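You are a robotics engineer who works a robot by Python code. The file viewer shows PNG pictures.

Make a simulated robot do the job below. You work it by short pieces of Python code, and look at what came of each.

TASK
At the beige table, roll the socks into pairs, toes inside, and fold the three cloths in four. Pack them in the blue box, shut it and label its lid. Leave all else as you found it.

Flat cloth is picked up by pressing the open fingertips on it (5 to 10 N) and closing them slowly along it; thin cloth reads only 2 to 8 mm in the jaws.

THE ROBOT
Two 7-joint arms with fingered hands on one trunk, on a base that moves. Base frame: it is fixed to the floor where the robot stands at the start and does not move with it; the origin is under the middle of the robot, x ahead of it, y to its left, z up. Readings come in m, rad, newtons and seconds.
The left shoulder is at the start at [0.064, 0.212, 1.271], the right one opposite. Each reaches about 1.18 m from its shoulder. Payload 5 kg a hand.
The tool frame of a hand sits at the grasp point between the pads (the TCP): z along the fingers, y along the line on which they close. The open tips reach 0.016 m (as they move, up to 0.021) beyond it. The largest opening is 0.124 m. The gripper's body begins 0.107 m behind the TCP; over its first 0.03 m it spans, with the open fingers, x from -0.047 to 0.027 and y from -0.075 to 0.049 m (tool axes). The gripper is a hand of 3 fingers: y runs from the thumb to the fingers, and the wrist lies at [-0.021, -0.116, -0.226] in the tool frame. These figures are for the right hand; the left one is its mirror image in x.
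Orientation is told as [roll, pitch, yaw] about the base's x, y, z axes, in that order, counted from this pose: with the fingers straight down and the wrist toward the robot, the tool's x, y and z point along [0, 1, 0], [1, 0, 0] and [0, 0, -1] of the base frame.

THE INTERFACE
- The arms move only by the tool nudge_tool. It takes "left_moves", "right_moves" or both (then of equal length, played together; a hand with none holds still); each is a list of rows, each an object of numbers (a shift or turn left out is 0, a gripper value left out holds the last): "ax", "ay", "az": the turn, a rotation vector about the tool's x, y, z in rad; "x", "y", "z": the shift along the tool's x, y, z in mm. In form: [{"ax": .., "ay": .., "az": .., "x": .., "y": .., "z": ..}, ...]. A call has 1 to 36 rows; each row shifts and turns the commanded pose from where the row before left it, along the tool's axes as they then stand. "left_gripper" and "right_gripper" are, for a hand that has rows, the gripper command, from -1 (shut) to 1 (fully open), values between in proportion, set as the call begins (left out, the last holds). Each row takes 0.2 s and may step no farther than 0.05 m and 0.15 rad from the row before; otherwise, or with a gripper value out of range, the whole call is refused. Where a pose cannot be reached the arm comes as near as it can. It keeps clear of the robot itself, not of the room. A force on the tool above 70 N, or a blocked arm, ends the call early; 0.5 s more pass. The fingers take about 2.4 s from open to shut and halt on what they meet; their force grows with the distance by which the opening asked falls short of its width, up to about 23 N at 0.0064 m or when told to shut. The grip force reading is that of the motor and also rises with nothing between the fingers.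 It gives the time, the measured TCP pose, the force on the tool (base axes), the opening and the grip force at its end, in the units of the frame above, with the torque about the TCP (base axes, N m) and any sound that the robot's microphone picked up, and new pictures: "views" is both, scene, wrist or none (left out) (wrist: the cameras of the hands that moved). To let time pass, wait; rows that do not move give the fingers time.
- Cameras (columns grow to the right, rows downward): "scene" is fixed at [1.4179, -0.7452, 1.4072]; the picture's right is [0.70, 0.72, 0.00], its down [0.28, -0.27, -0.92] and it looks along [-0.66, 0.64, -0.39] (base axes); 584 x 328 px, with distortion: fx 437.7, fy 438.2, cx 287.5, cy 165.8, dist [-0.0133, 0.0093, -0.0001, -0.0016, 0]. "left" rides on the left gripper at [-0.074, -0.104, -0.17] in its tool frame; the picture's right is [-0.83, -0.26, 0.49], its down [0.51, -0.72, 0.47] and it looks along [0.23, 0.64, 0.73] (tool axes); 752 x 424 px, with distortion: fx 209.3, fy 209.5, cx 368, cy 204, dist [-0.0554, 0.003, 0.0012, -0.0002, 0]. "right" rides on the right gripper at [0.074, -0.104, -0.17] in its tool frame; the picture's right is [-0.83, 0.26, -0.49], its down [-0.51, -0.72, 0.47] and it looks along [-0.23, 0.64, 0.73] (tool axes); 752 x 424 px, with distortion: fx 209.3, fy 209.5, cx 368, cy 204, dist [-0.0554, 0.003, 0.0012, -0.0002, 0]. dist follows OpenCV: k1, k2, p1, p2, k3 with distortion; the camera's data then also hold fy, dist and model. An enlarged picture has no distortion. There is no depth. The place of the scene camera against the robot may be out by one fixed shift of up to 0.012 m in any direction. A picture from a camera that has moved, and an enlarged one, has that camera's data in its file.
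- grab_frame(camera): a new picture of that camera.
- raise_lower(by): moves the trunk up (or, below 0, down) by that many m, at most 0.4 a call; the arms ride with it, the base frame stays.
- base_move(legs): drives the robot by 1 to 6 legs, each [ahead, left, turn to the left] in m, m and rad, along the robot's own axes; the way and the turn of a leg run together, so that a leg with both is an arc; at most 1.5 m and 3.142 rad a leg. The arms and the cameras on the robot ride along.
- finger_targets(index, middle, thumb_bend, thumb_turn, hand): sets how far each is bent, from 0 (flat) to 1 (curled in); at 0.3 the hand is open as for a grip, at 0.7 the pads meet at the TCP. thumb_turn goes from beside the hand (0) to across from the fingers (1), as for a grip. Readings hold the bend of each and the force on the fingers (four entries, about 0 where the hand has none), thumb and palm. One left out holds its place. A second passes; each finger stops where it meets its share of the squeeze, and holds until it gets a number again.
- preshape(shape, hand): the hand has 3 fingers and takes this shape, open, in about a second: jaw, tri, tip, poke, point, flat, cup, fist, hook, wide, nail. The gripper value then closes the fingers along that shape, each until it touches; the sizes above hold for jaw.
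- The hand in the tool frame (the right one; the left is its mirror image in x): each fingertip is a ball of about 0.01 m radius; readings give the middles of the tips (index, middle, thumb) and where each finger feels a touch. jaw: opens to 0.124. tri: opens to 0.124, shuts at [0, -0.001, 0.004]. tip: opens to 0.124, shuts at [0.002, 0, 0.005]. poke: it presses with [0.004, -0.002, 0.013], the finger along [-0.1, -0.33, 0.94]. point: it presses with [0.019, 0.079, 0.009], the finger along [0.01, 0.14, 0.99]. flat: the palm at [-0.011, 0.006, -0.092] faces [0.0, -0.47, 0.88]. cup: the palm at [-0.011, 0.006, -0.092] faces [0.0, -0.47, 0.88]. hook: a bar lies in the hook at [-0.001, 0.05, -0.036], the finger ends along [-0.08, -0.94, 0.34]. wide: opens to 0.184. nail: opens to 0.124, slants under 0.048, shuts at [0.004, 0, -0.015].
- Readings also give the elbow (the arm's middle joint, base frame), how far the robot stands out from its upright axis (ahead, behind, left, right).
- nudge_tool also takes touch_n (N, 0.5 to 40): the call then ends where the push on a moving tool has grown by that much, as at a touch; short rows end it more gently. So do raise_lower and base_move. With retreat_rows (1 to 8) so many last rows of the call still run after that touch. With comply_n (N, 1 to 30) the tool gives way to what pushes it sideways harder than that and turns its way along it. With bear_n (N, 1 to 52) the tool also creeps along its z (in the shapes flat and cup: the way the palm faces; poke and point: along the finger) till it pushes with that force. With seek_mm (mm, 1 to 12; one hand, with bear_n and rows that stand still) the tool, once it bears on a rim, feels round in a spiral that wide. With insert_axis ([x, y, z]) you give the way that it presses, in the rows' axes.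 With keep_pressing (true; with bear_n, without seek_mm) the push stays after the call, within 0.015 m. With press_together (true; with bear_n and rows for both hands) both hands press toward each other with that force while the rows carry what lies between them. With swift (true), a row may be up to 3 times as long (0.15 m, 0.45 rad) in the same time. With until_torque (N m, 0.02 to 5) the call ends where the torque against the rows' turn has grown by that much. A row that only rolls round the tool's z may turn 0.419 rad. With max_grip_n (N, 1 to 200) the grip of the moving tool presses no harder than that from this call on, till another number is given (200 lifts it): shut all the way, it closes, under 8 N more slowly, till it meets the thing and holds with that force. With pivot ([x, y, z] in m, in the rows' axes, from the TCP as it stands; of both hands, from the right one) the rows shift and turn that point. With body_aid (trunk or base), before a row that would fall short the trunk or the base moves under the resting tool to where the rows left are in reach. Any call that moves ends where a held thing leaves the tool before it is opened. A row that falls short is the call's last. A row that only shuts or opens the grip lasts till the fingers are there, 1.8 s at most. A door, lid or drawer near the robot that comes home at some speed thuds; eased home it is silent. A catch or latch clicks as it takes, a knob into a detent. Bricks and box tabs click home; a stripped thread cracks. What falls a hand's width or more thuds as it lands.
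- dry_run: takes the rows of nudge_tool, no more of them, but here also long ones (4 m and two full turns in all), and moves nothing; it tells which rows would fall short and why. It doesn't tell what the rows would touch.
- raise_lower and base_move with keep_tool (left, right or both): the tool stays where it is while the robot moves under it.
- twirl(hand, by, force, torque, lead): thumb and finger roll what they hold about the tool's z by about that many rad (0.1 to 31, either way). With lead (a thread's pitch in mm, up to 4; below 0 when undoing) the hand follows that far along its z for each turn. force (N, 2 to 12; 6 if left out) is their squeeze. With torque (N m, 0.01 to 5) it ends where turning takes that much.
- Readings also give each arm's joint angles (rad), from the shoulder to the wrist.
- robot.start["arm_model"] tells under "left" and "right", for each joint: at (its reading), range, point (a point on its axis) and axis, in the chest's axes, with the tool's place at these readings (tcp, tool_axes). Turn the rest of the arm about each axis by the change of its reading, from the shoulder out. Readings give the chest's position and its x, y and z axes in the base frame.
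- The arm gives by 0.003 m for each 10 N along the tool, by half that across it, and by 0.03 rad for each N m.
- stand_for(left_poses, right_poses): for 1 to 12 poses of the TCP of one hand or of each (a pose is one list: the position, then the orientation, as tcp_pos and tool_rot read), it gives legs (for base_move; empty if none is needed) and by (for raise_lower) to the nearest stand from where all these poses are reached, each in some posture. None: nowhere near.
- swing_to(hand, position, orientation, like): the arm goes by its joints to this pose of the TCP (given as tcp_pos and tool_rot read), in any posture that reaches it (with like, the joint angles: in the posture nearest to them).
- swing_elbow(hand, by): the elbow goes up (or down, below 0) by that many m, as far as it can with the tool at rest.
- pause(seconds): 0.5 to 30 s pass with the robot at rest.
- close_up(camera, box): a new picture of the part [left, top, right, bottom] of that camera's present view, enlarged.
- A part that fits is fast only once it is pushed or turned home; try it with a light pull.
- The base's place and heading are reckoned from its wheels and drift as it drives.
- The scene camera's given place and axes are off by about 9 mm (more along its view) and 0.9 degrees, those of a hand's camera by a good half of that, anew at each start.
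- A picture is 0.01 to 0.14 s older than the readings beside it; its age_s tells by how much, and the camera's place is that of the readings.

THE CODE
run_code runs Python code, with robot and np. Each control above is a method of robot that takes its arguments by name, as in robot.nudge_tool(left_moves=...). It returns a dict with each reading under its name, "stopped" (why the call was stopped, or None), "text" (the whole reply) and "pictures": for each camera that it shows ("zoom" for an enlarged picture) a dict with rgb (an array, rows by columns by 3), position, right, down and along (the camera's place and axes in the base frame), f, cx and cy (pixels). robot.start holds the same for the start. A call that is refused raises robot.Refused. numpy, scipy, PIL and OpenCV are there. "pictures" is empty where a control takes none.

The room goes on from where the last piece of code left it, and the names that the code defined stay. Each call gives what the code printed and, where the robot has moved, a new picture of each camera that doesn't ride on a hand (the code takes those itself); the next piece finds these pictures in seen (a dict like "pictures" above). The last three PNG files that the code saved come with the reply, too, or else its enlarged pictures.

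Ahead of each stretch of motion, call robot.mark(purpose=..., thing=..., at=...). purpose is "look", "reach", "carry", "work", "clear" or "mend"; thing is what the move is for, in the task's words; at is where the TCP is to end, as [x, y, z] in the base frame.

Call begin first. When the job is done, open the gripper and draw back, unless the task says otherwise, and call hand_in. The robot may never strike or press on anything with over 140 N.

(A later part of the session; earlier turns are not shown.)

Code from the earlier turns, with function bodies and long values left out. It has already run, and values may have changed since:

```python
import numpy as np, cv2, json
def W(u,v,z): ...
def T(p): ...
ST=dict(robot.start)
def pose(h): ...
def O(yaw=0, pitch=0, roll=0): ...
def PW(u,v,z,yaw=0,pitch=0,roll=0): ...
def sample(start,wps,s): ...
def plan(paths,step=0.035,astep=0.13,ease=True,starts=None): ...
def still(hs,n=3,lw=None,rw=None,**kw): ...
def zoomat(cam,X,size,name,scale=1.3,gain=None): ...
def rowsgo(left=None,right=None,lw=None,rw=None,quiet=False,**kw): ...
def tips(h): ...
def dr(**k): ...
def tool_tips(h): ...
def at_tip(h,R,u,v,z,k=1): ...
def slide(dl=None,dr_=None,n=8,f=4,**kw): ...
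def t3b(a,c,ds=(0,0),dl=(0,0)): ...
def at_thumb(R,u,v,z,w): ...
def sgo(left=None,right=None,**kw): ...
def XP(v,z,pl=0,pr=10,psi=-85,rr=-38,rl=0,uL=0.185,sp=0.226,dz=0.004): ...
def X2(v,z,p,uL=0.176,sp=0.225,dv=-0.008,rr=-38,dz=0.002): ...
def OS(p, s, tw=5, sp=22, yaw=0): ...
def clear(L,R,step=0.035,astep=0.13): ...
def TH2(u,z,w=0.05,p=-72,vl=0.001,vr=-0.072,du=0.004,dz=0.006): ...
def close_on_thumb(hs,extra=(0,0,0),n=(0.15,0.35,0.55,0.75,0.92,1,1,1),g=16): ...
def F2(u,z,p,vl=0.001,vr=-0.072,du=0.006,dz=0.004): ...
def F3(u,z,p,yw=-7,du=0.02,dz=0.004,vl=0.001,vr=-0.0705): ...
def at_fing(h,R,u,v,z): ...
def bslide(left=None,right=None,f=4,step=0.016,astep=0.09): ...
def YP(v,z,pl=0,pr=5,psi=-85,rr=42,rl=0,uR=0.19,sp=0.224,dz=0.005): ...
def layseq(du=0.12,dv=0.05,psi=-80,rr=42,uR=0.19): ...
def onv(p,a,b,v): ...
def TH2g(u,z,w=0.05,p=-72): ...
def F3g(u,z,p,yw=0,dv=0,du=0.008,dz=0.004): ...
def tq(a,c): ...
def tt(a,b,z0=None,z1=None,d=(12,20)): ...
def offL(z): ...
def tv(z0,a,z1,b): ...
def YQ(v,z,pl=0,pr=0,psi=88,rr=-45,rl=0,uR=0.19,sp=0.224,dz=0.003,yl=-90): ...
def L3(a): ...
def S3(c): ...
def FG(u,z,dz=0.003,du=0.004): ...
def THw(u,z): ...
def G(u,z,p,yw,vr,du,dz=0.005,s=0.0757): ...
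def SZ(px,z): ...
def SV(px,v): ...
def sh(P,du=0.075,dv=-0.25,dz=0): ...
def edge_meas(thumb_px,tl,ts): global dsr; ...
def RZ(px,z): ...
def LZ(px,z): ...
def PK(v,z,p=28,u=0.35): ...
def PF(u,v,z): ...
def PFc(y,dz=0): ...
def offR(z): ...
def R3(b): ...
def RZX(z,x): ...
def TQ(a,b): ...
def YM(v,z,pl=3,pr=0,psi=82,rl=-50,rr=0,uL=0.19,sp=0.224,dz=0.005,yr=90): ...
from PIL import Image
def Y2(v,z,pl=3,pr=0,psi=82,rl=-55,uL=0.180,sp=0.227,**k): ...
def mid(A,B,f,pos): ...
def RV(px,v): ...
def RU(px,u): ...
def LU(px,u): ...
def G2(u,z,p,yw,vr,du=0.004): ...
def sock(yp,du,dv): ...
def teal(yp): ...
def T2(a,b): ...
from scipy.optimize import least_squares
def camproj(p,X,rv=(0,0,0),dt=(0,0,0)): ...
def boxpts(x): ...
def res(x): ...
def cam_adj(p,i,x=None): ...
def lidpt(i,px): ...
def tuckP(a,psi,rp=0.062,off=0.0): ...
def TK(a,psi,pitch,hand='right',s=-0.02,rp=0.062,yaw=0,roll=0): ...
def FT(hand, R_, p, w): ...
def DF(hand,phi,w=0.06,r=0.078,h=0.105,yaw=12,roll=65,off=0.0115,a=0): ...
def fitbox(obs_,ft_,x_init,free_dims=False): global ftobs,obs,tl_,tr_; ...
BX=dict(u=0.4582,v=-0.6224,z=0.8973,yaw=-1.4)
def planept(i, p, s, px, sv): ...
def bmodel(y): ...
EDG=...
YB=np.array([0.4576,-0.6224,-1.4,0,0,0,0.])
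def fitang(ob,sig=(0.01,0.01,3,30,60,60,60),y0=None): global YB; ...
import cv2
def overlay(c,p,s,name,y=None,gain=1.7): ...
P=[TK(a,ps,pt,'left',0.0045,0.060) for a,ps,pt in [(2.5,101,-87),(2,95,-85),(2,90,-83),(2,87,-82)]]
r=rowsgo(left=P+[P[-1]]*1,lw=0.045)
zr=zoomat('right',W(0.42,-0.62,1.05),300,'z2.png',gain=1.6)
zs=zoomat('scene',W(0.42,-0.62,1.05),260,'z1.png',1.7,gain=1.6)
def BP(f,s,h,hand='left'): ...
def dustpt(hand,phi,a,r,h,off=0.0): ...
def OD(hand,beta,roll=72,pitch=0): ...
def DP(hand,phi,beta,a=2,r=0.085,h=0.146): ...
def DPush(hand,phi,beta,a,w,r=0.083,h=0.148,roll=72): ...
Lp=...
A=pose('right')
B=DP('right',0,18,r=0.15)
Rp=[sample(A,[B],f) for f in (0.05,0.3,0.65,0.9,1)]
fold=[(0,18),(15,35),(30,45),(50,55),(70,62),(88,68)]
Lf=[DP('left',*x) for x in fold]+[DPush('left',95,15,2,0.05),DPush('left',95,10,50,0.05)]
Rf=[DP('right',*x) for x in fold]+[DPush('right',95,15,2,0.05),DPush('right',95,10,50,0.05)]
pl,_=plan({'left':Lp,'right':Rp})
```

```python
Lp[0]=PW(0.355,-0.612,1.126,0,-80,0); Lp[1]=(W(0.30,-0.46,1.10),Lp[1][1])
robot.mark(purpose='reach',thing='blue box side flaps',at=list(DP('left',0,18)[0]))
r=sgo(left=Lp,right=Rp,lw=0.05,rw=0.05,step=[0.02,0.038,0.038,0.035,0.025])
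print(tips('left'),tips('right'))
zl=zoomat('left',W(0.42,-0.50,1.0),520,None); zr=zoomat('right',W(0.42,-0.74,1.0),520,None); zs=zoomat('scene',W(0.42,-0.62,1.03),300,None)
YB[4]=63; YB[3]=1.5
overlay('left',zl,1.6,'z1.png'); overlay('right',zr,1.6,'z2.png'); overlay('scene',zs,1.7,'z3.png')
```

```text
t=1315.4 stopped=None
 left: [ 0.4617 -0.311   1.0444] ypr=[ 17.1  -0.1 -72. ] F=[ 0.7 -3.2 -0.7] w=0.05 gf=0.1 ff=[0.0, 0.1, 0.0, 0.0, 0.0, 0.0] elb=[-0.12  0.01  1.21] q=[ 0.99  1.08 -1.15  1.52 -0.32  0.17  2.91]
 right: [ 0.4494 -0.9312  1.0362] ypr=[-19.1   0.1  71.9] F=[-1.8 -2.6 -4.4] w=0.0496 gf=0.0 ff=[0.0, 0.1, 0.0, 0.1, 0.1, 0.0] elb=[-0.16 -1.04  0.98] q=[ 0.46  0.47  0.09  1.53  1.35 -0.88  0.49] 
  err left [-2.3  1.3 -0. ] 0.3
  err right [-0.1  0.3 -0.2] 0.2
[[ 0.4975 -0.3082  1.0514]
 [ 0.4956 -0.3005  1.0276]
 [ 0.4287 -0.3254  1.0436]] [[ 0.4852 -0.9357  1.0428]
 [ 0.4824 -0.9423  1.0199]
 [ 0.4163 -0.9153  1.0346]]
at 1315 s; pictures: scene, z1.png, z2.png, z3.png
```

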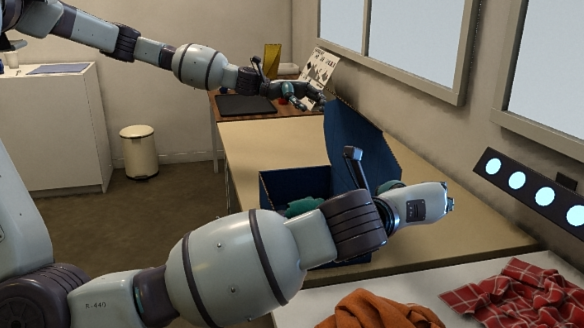

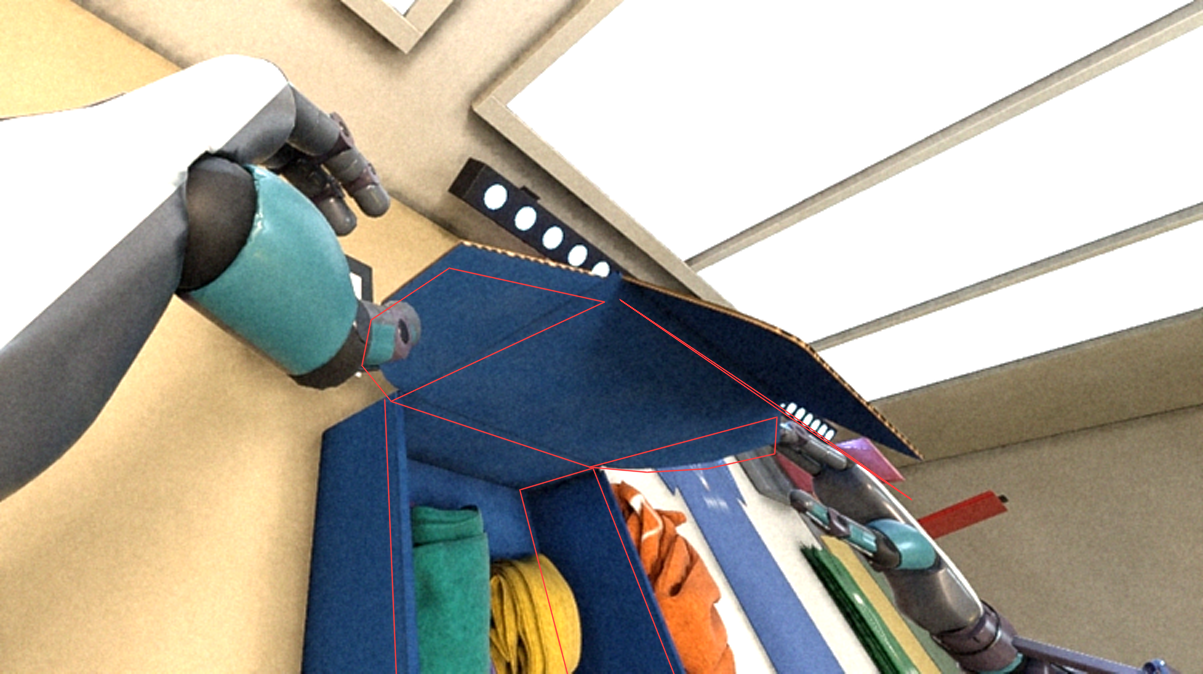

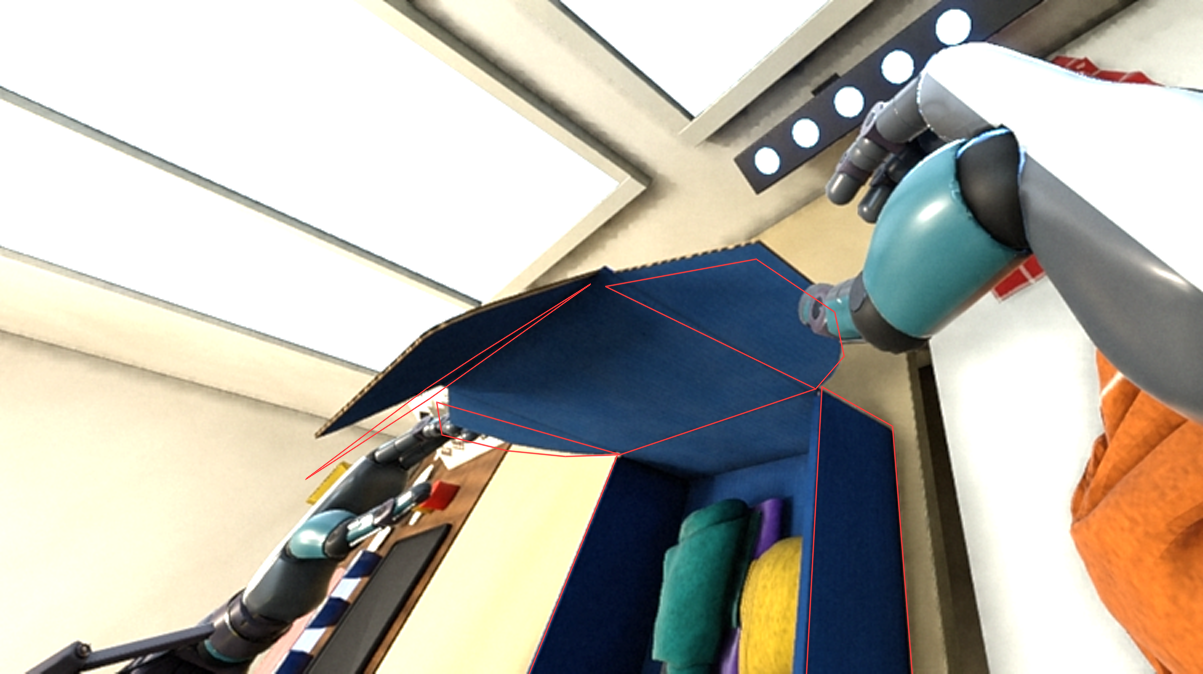

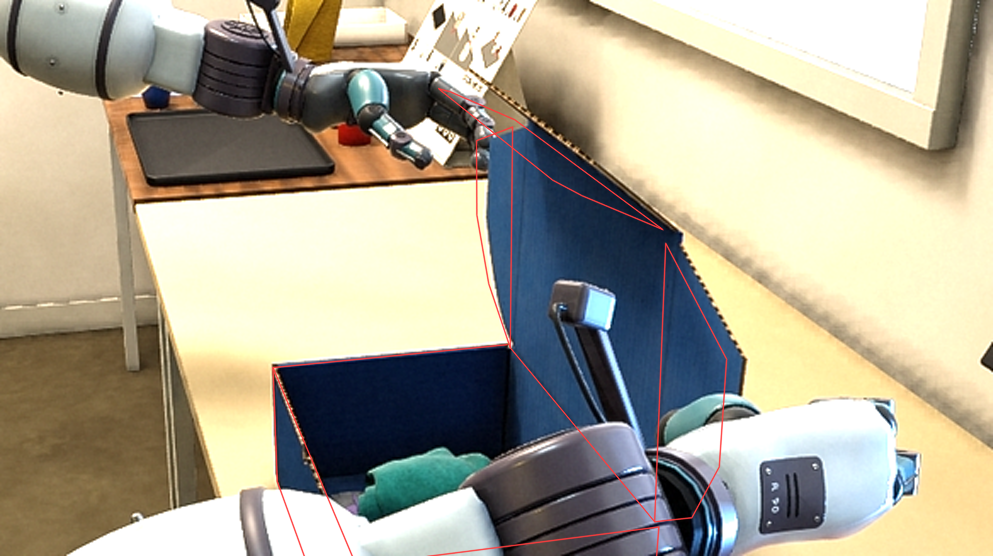

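```python
fitang([('left',zl,1.6,{'hl':(398,398),'hr':(596,466),'al':(464,241),'cl':(621,276),'ur':(922,458),'ul':(812,350),'br':(776,449)}),
        ('right',zr,1.6,{'hl':(617,454),'hr':(817,387),'cr':(604,268),'ar':(760,240),'ul':(316,437),'ur':(424,336),'al':(449,421)}),
        ('scene',zs,1.7,{'ftl':(274,367),'hl':(509,343),'cr':(680,232),'ar':(745,359),'al':(490,137)})],y0=np.r_[YB[:3],-2,50,0,0])
overlay('left',zl,1.6,'z1.png'); overlay('right',zr,1.6,'z2.png')
```

```text
u,v,yaw,lid,tuck,left,right [ 0.4632 -0.6342 -1.6794 -1.0581 48.8945 -2.9896  2.6236] rms 5.87
at 1315 s; pictures: z1.png, z2.png
```

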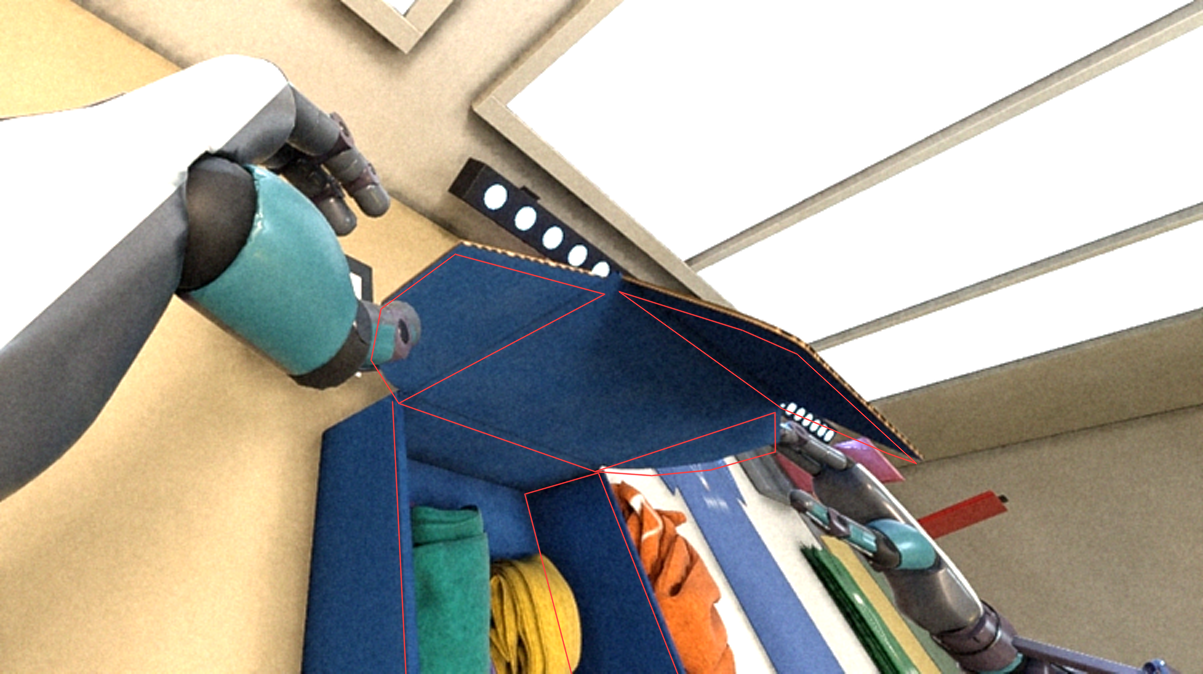

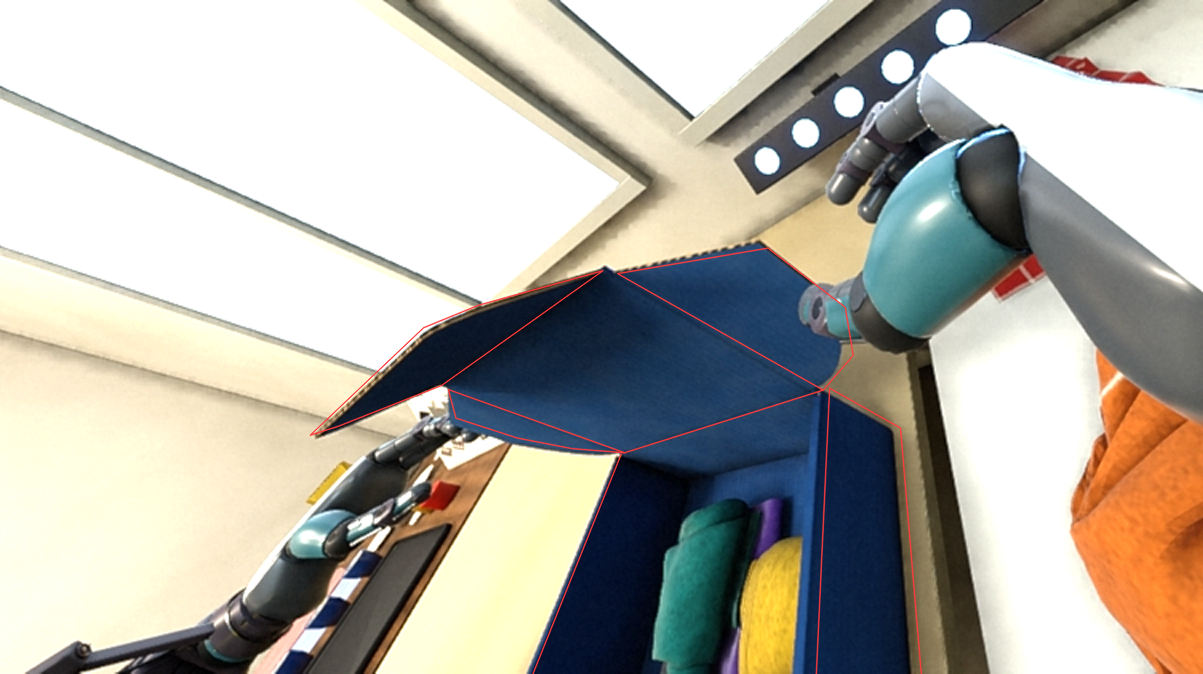

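```python
RV0={'left':np.radians([0.3,-0.05,0.03]),'right':np.radians([0.1,0.05,0.35]),'scene':np.radians([0.2,0.15,-0.45])}
DR=np.array([0.002,-0.006,0.008]); CAM={}
def fitall(ob,ft,y0,sig=(0.004,0.004,1.0,30,60,60,60)):
    global YB,DR
    tp={'l':tips('left'),'r':tips('right')}; y0=np.array(y0,float); cs=[o[0] for o in ob]
    def r(x):
        P=bmodel(x[:7]); dR=W(*x[7:10]); out=list((x[:7]-y0)/np.array(sig))+list((x[7:10]-np.array([0.002,-0.006,0.008]))/0.004)
        for i,(c,p,s,o) in enumerate(ob):
            rv=x[10+6*i:13+6*i]; dt=x[13+6*i:16+6*i]; d=dt+(dR if c=='right' else 0)
            for k,px in o.items(): out+=list((camproj(p,P[k],rv,d)[0]*s-px)/2)
            for h,k,px in ft.get(c,[]): out+=list((camproj(p,W(*tp[h][k])+(dR if h=='r' else 0),rv,d)[0]*s-px)/(3 if h==c[0] else 4))
            out+=list((rv-RV0[c])/0.01)+list((dt-(W(-0.018,-0.002,0) if c=='scene' else 0))/(0.005 if c!='scene' else 0.012))
        return np.array(out)
    x0=np.r_[y0,DR,np.concatenate([np.r_[RV0[c],0,0,0] for c in cs])]
    s=least_squares(r,x0); x=s.x; YB=x[:7]; DR=x[7:10]
    for i,c in enumerate(cs): CAM[c]=(x[10+6*i:13+6*i],x[13+6*i:16+6*i]+(W(*DR) if c=='right' else 0))
    BX.update(u=YB[0],v=YB[1],yaw=YB[2])
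    print('u,v,yaw,lid,tuck,left,right',YB.round(4),'dR',DR.round(4),'rms',np.sqrt((s.fun**2).mean()).round(2),np.abs(s.fun).max().round(1))
def overlay(c,p,s,name,y=None,gain=1.7):
    P=bmodel(YB if y is None else y); im=cv2.resize(np.clip(p['rgb']*gain,0,255).astype(np.uint8),None,fx=s,fy=s,interpolation=cv2.INTER_CUBIC)
    for a,b in EDG:
        A,B=(camproj(p,[P[a],P[b]],*CAM[c])*s)
        if np.abs([A,B]).max()<2e4: cv2.line(im,tuple(np.round(A*8).astype(int)),tuple(np.round(B*8).astype(int)),(255,60,60),1,cv2.LINE_AA,3)
    Image.fromarray(im).save(name)
def BP(f,s,h,hand='left'):
    y=np.radians(BX['yaw']); p=np.array([BX['u']-f*np.cos(y)-s*np.sin(y),BX['v']-f*np.sin(y)+s*np.cos(y),BX['z']+h])
    return p-DR if hand=='right' else p
fitall([('left',zl,1.6,{'hl':(398,398),'hr':(596,466),'al':(464,241),'cl':(621,276),'ur':(922,458),'ul':(812,350),'br':(776,449)}),
        ('right',zr,1.6,{'hl':(617,454),'hr':(817,387),'cr':(604,268),'ar':(760,240),'ul':(316,437),'ur':(424,336),'al':(449,421)}),
        ('scene',zs,1.7,{'ftl':(274,367),'hl':(509,343),'cr':(680,232),'ar':(745,359),'al':(490,137)})],
       {'left':[('l',0,(373,203)),('l',1,(343,222)),('l',2,(405,325)),('r',2,(803,503))],'right':[('r',0,(843,188)),('r',1,(872,208)),('r',2,(815,308)),('l',2,(422,490))],'scene':[('l',2,(420,155))]},
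       [0.464,-0.625,-1.15,-2,50,0,0])
overlay('left',zl,1.6,'z1.png'); overlay('right',zr,1.6,'z2.png'); print({c:(np.degrees(a).round(2),T(b).round(4)) for c,(a,b) in CAM.items()})
```

```text
u,v,yaw,lid,tuck,left,right [ 0.4676 -0.6245 -1.1639 -2.4282 59.2348 -0.8682  5.6297] dR [0.0048 0.0013 0.0037] rms 3.06 21.1
{'left': (array([ 0.27,  1.01, -1.88]), array([ 0.0112, -0.0001,  0.0018])), 'right': (array([0.28, 0.7 , 0.55]), array([ 0.0056, -0.0006,  0.0001])), 'scene': (array([ 0.64, -0.36, -0.98]), array([-0.0273,  0.0032,  0.0084]))}
at 1315 s; pictures: z1.png, z2.png
```

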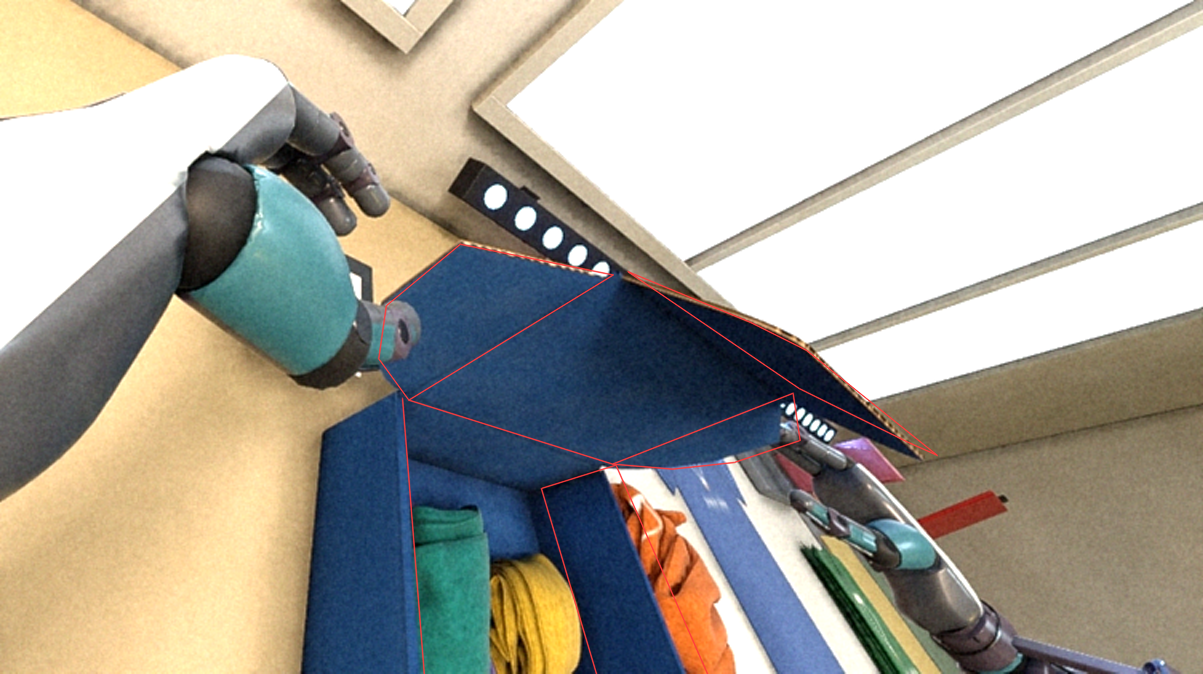

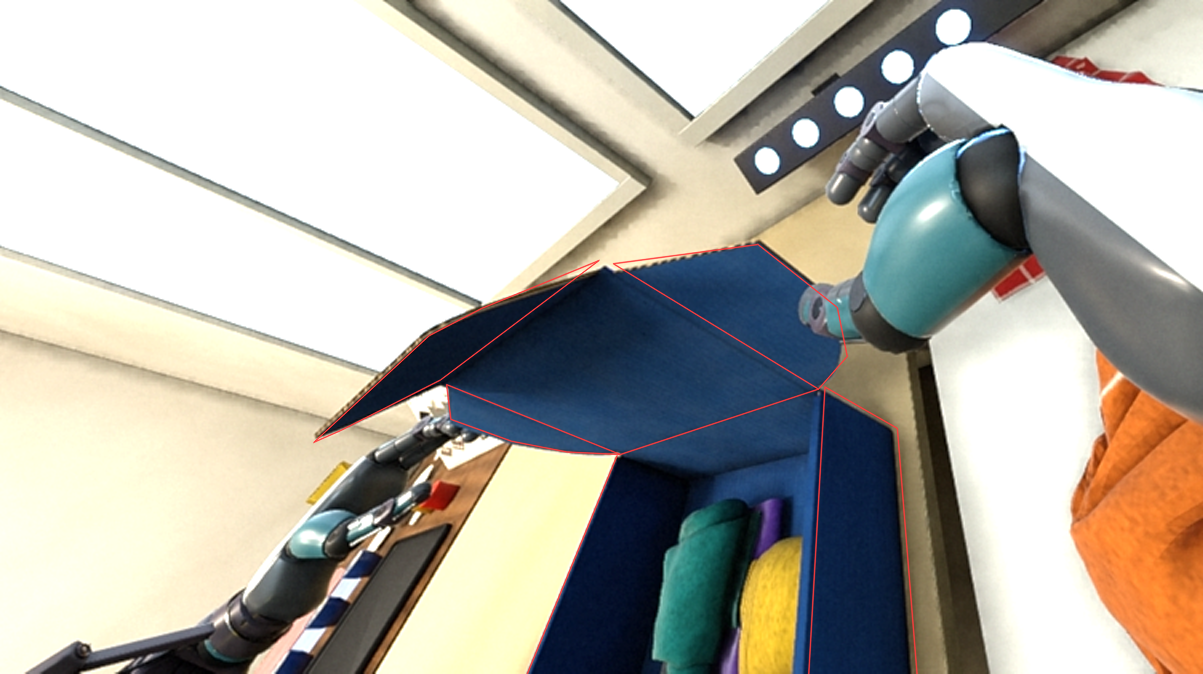

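```python
fitall([('left',zl,1.6,{'hl':(398,398),'hr':(596,466),'al':(464,241),'cl':(621,276),'ur':(922,458),'ul':(812,350),'ar':(776,449)}),
        ('right',zr,1.6,{'hl':(617,454),'hr':(817,387),'cr':(604,268),'ar':(760,240),'ul':(316,437),'ur':(424,336),'al':(449,421)}),
        ('scene',zs,1.7,{'ftl':(274,367),'hl':(509,343),'cr':(680,232),'ar':(745,359),'al':(490,137)})],
       {'left':[('l',0,(373,203)),('l',1,(343,222)),('l',2,(405,325)),('r',2,(803,503))],'right':[('r',0,(843,188)),('r',1,(872,208)),('r',2,(815,308)),('l',2,(422,490))],'scene':[('l',2,(420,155))]},
       [0.464,-0.625,-1.15,-2,50,0,0])
overlay('left',zl,1.6,'z1.png'); overlay('right',zr,1.6,'z2.png'); print({c:(np.degrees(a).round(2),T(b).round(4)) for c,(a,b) in CAM.items()})
```

```text
u,v,yaw,lid,tuck,left,right [ 0.4695 -0.6241 -1.417  -1.7756 53.795  -1.0083  1.7867] dR [ 0.0032 -0.0036  0.0095] rms 0.95 2.6
{'left': (array([ 0.21, -0.28,  0.19]), array([ 0.0137,  0.0027, -0.0057])), 'right': (array([0.45, 0.24, 0.41]), array([ 0.0049, -0.0041,  0.0059])), 'scene': (array([ 0.55, -0.24, -0.69]), array([-0.0228,  0.0016,  0.0063]))}
at 1315 s; pictures: z1.png, z2.png
```

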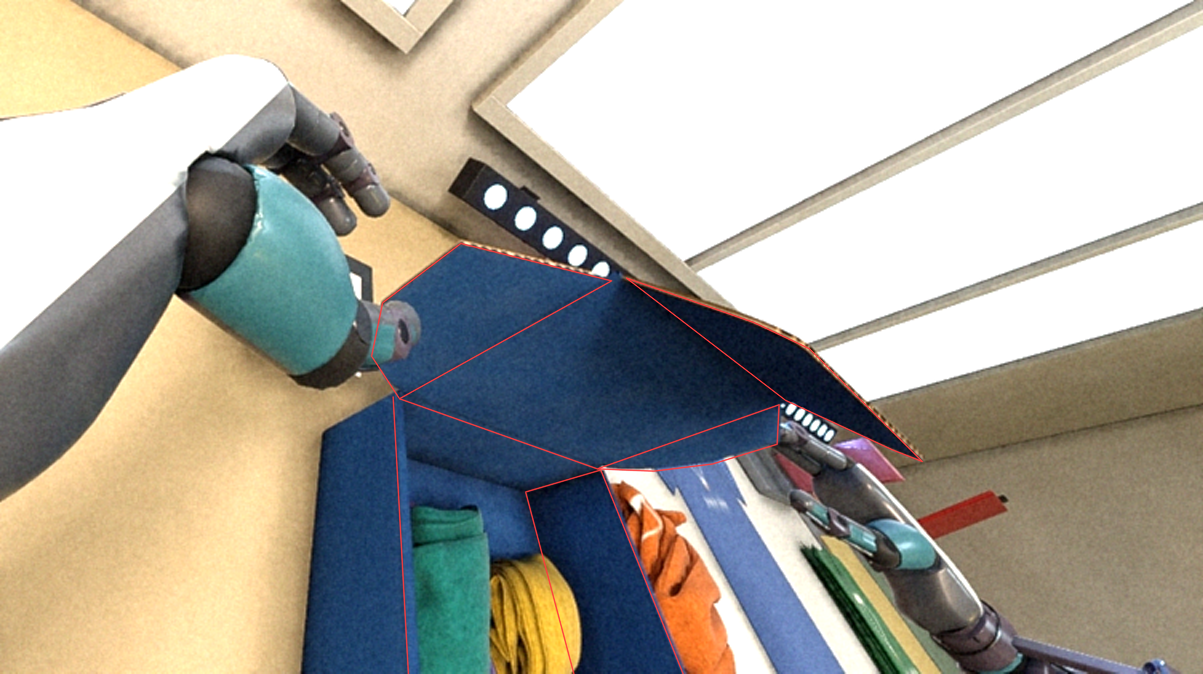

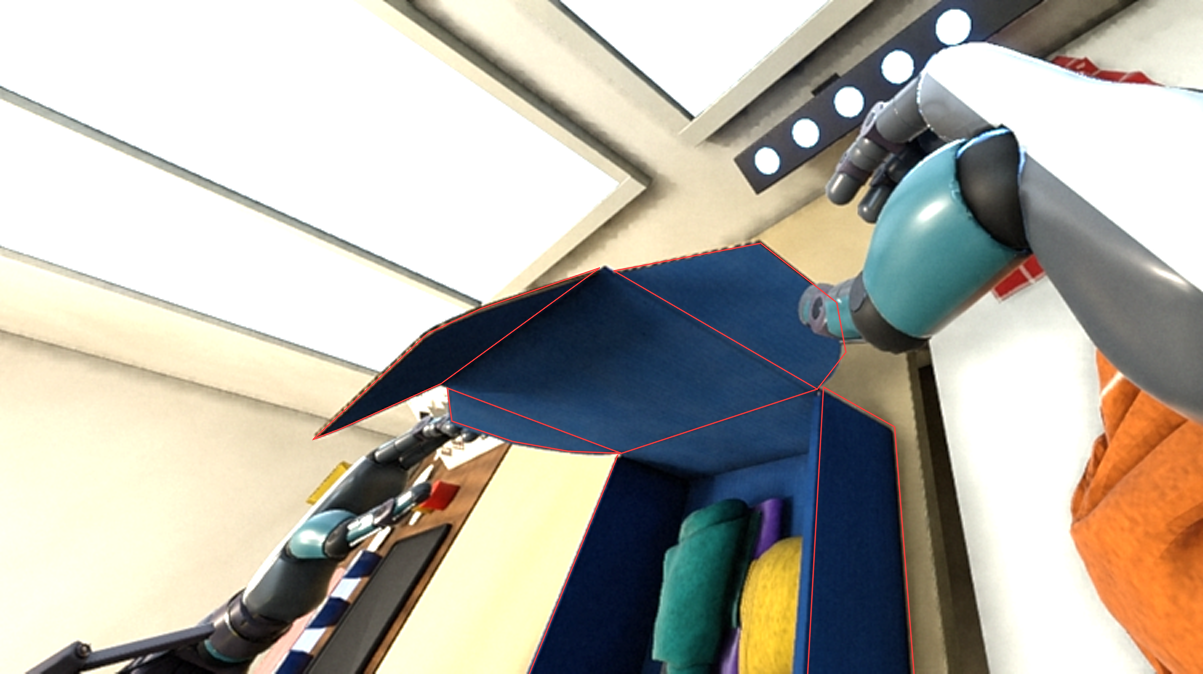

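```python
L=[DP('left',0,18,a=-1.7,r=0.125),DP('left',0,18,a=-1.7)]; R=[DP('right',1,18,a=-1.7,r=0.125),DP('right',1,18,a=-1.7)]
r=sgo(left=L,right=R,step=0.018,lw=0.036,rw=0.036,quiet=True)
robot.mark(purpose='work',thing='blue box side flaps',at=list(DP('left',90,68)[0]))
still(['left','right'],6,lw=0.0,rw=0.0,max_grip_n=16)
print(ST['left_touch'],ST['right_touch'])
zl=zoomat('left',W(0.45,-0.42,1.03),300,None); zr=zoomat('right',W(0.44,-0.83,1.03),300,None)
overlay('left',zl,1.3,'z1.png'); overlay('right',zr,1.3,'z2.png')
```

```text
t=1319.5 stopped=None
 left: [ 0.4792 -0.3777  1.044 ] ypr=[ 16.5  -0.1 -72. ] F=[ 0.8 -5.  -0.4] w=0.0037 gf=16.0 ff=[7.5, 5.0, 0.1, 0.0, 12.5, 0.0] elb=[-0.08 -0.01  1.22] q=[ 1.12  1.01 -1.32  1.54 -0.04  0.07  2.66]
 right: [ 0.4622 -0.8674  1.0348] ypr=[-19.4   0.   71.9] F=[-1.3 -1.3 -4.5] w=0.0007 gf=16.0 ff=[6.3, 6.1, 0.1, 0.0, 12.4, 0.1] elb=[-0.15 -1.01  0.97] q=[ 0.48  0.41  0.02  1.57  1.22 -0.83  0.58] 
[[-0.0087, 0.0012, 0.0019], [0.016, 0.0009, 0.0025], [-0.0018, -0.0028, 0.0056]] [[0.0071, -0.002, 0.0021], [-0.0162, -0.0016, 0.0029], [0.0007, -0.0046, 0.0047]]
at 1320 s; pictures: scene, z1.png, z2.png
```

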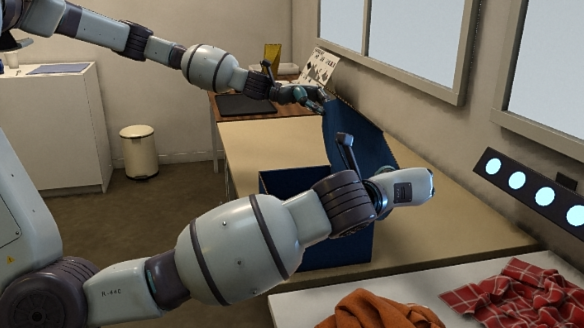

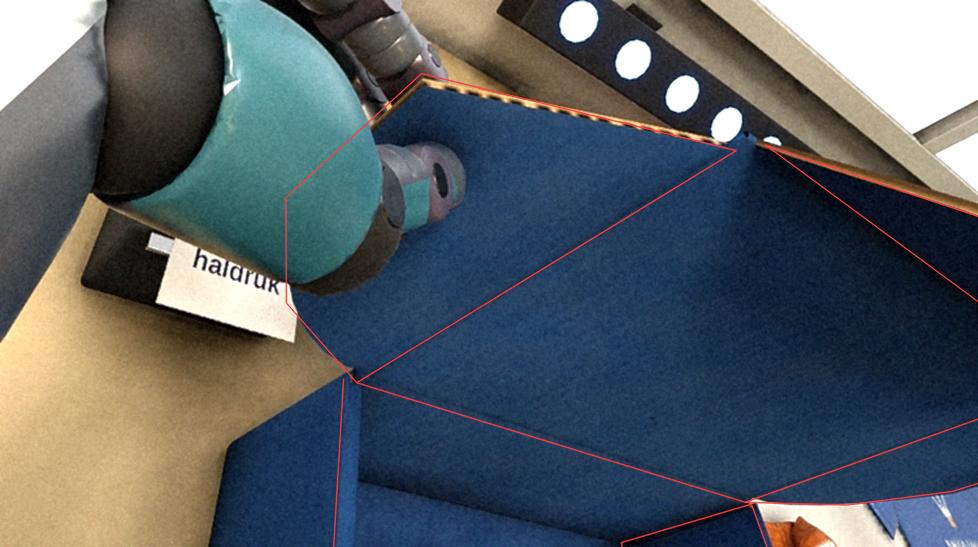

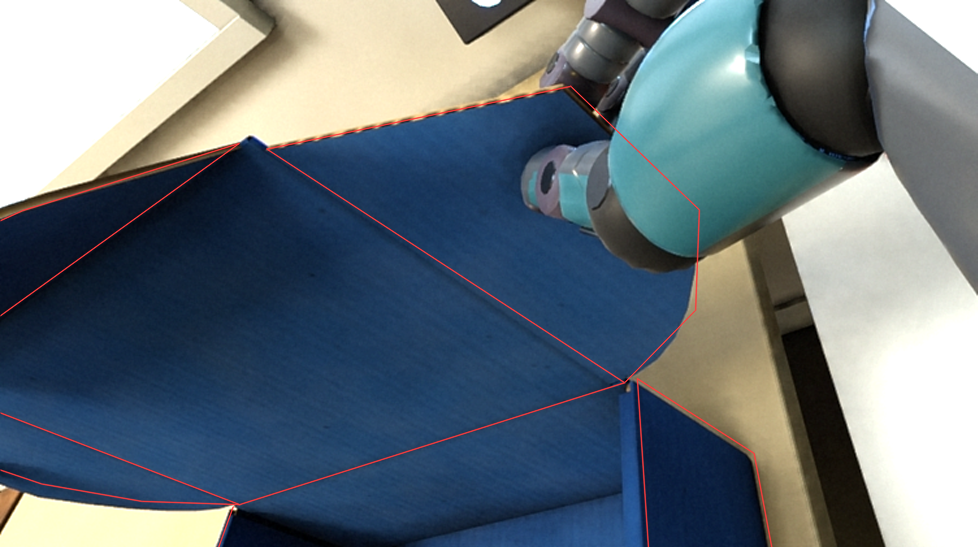

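```python
fold=[(4,25),(10,33),(17,41),(26,48),(36,54),(47,58)]
L=[DP('left',p,b,a=-1.5) for p,b in fold]; R=[DP('right',p,b,a=-1.5) for p,b in fold]
r=rowsgo(left=L,right=R,touch_n=12)
zl=zoomat('left',W(0.42,-0.52,1.0),480,None); zr=zoomat('right',W(0.42,-0.73,1.0),480,None)
y=YB.copy(); y[5:]=47
overlay('left',zl,1.3,'z1.png',y); overlay('right',zr,1.3,'z2.png',y)
```

```text
t=1322.9 stopped=None
 left: [ 0.4133 -0.4011  1.0467] ypr=[ 56.9  -0.3 -71.9] F=[ 0.1  3.1 -0.9] w=0.0033 gf=16.1 ff=[7.7, 6.8, 0.0, 0.1, 12.7, 0.1] elb=[-0.15 -0.07  1.07] q=[ 0.58  0.82 -0.78  2.   -0.32 -1.    2.64]
 right: [ 0.3989 -0.8409  1.0371] ypr=[-59.7  -0.2  72.1] F=[-0.1 -3.   3.8] w=0.0011 gf=16.3 ff=[7.3, 6.6, 0.0, 0.0, 12.3, 0.0] elb=[-0.25 -0.82  0.9 ] q=[ 0.22 -0.02  0.08  2.01 -0.09 -0.76  1.44]
at 1323 s; pictures: scene, z1.png, z2.png
```

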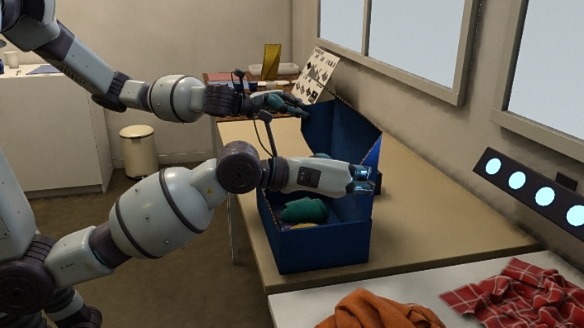

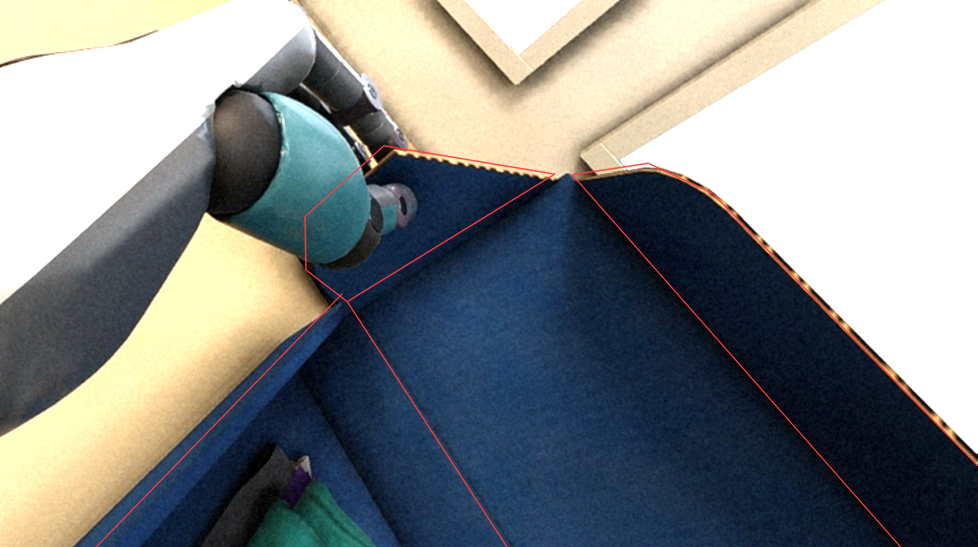

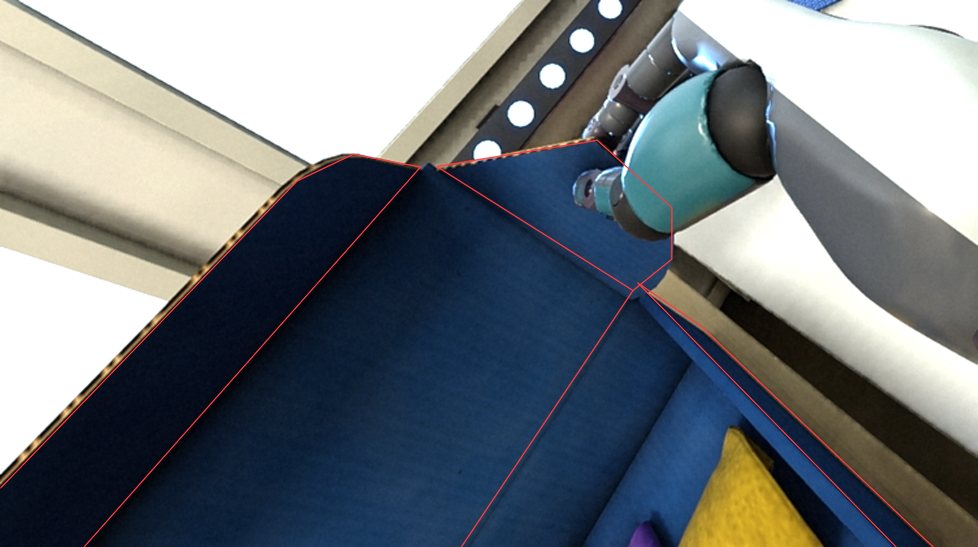

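```python
fold=[(58,62),(69,65),(80,68),(90,71),(97,73)]
L=[DP('left',p,b,a=-1,r=0.084) for p,b in fold]; R=[DP('right',p,b,a=-1,r=0.084) for p,b in fold]
r=rowsgo(left=L,right=R,touch_n=10,max_grip_n=9)
zl=zoomat('left',W(0.40,-0.48,0.98),400,None); zr=zoomat('right',W(0.40,-0.77,0.98),400,None)
y=YB.copy(); y[5:]=97; y[3]=-1
overlay('left',zl,1.3,'z1.png',y,2.0); overlay('right',zr,1.3,'z2.png',y,2.0)
zs=zoomat('scene',W(0.42,-0.62,1.0),260,None); overlay('scene',zs,1.7,'z3.png',y)
```

```text
t=1326.5 stopped=None
 left: [ 0.3889 -0.4716  1.0465] ypr=[ 72.    0.5 -71.7] F=[-1.   4.4  1.3] w=0.0011 gf=9.2 ff=[10.4, 3.7, 0.0, 0.0, 9.7, 0.1] elb=[-0.12 -0.17  1.  ] q=[ 0.58  0.55 -0.83  2.02 -0.54 -1.42  2.62]
 right: [ 0.3772 -0.7679  1.0375] ypr=[-74.6   0.   72.1] F=[ 0.3 -4.4  3. ] w=0.0007 gf=9.0 ff=[9.4, 4.3, 0.1, 0.0, 9.5, 0.0] elb=[-0.27 -0.73  0.9 ] q=[ 0.18 -0.18 -0.12  2.03 -0.75 -0.86  1.88]
at 1327 s; pictures: scene, z1.png, z2.png, z3.png
```

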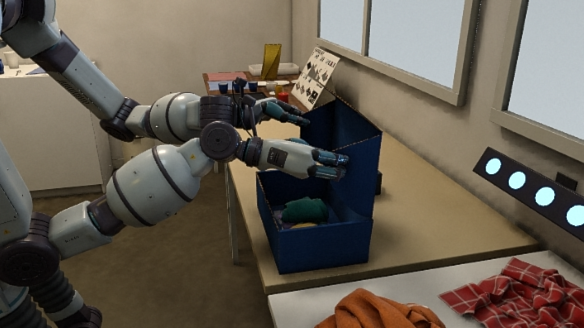

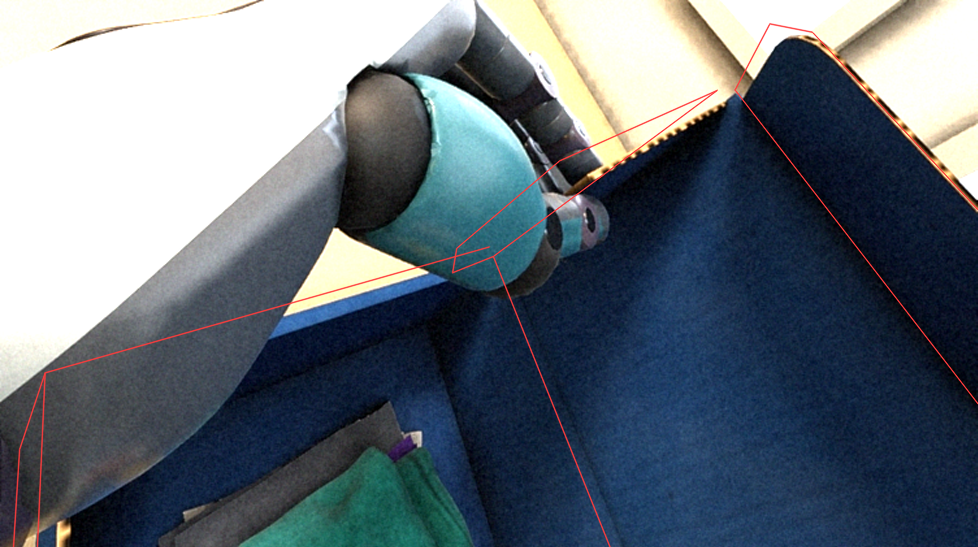

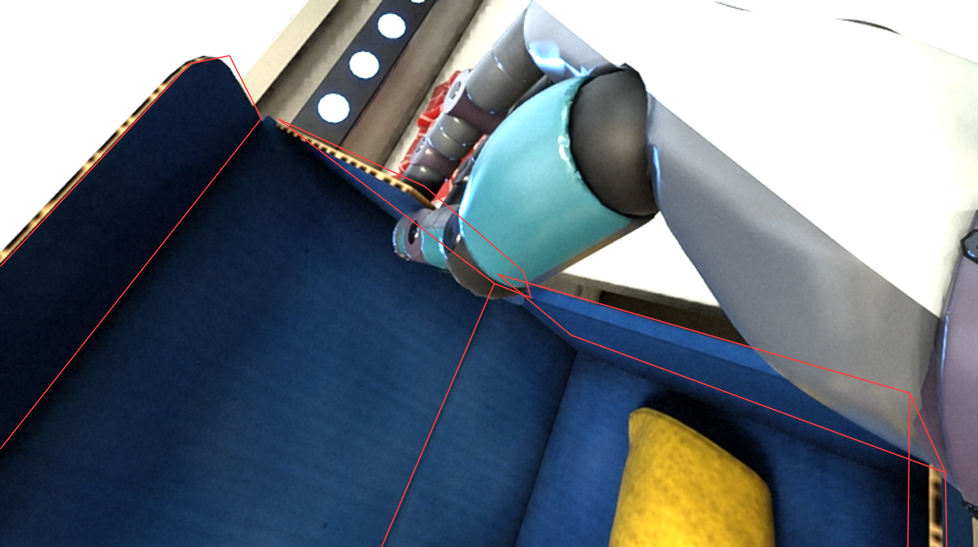

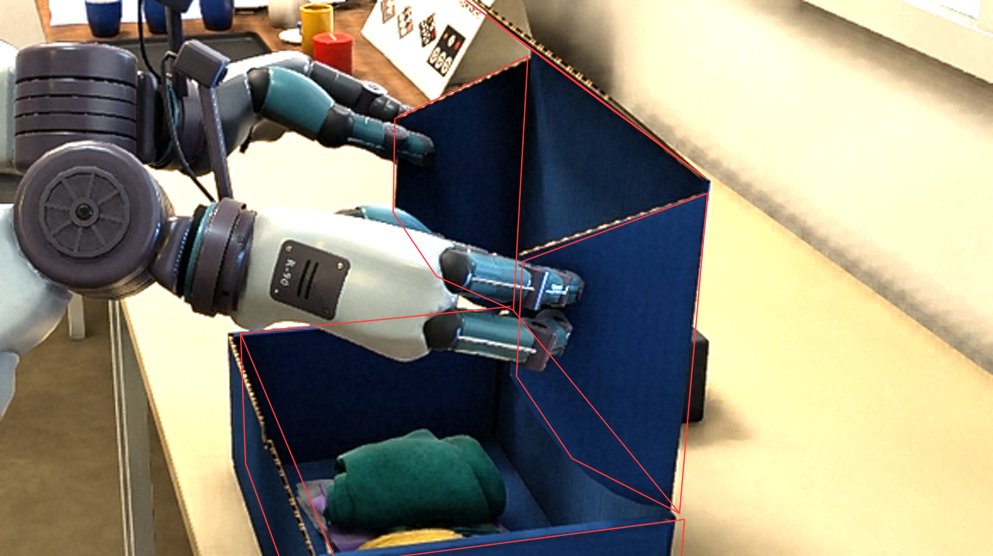

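```python
fitall([('left',zl,1.3,{'cl':(740,96),'ul':(812,38),'al':(570,190)}),
        ('right',zr,1.3,{'cr':(264,117),'ur':(197,58),'ar':(437,204),'fbr':None} if 0 else {'cr':(264,117),'ur':(197,58),'ar':(437,204)}),
        ('scene',zs,1.7,{'ftl':(230,335),'cr':(711,182),'al':(395,118),'ar':(520,257),'dl':(527,58),'dr':(706,193),'btr':(676,519),'bl':(394,211),'br':(517,375)})],
       {'left':[('l',2,(588,220))],'right':[('r',2,(414,236))],'scene':[('l',2,(420,148)),('r',0,(568,290))]},
       [0.462,-0.624,-1.4,-3,54,97,97],sig=(0.008,0.005,1.5,30,10,30,30))
overlay('left',zl,1.3,'z1.png',None,2.0); overlay('right',zr,1.3,'z2.png',None,2.0); overlay('scene',zs,1.7,'z3.png')
def tolid(h):
    p=T(pose(h)[0]+pose(h)[1]@np.array([0,0,0.004]))+(DR if h=='right' else 0)-np.array([BX['u'],BX['v'],BX['z']]); y=np.radians(BX['yaw'])
    f=-(p[0]*np.cos(y)+p[1]*np.sin(y)); s=-p[0]*np.sin(y)+p[1]*np.cos(y); return np.array([f,s,p[2]]).round(4)
print(tolid('left'),tolid('right'))
```

```text
u,v,yaw,lid,tuck,left,right [  0.4612  -0.621   -0.7919  -1.4026  54.6938 100.69    99.7439] dR [ 0.0049 -0.0001  0.0099] rms 1.12 2.6
[0.0708 0.1472 0.1479] [ 0.0734 -0.1471  0.1488]
at 1327 s; pictures: z1.png, z2.png, z3.png
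```

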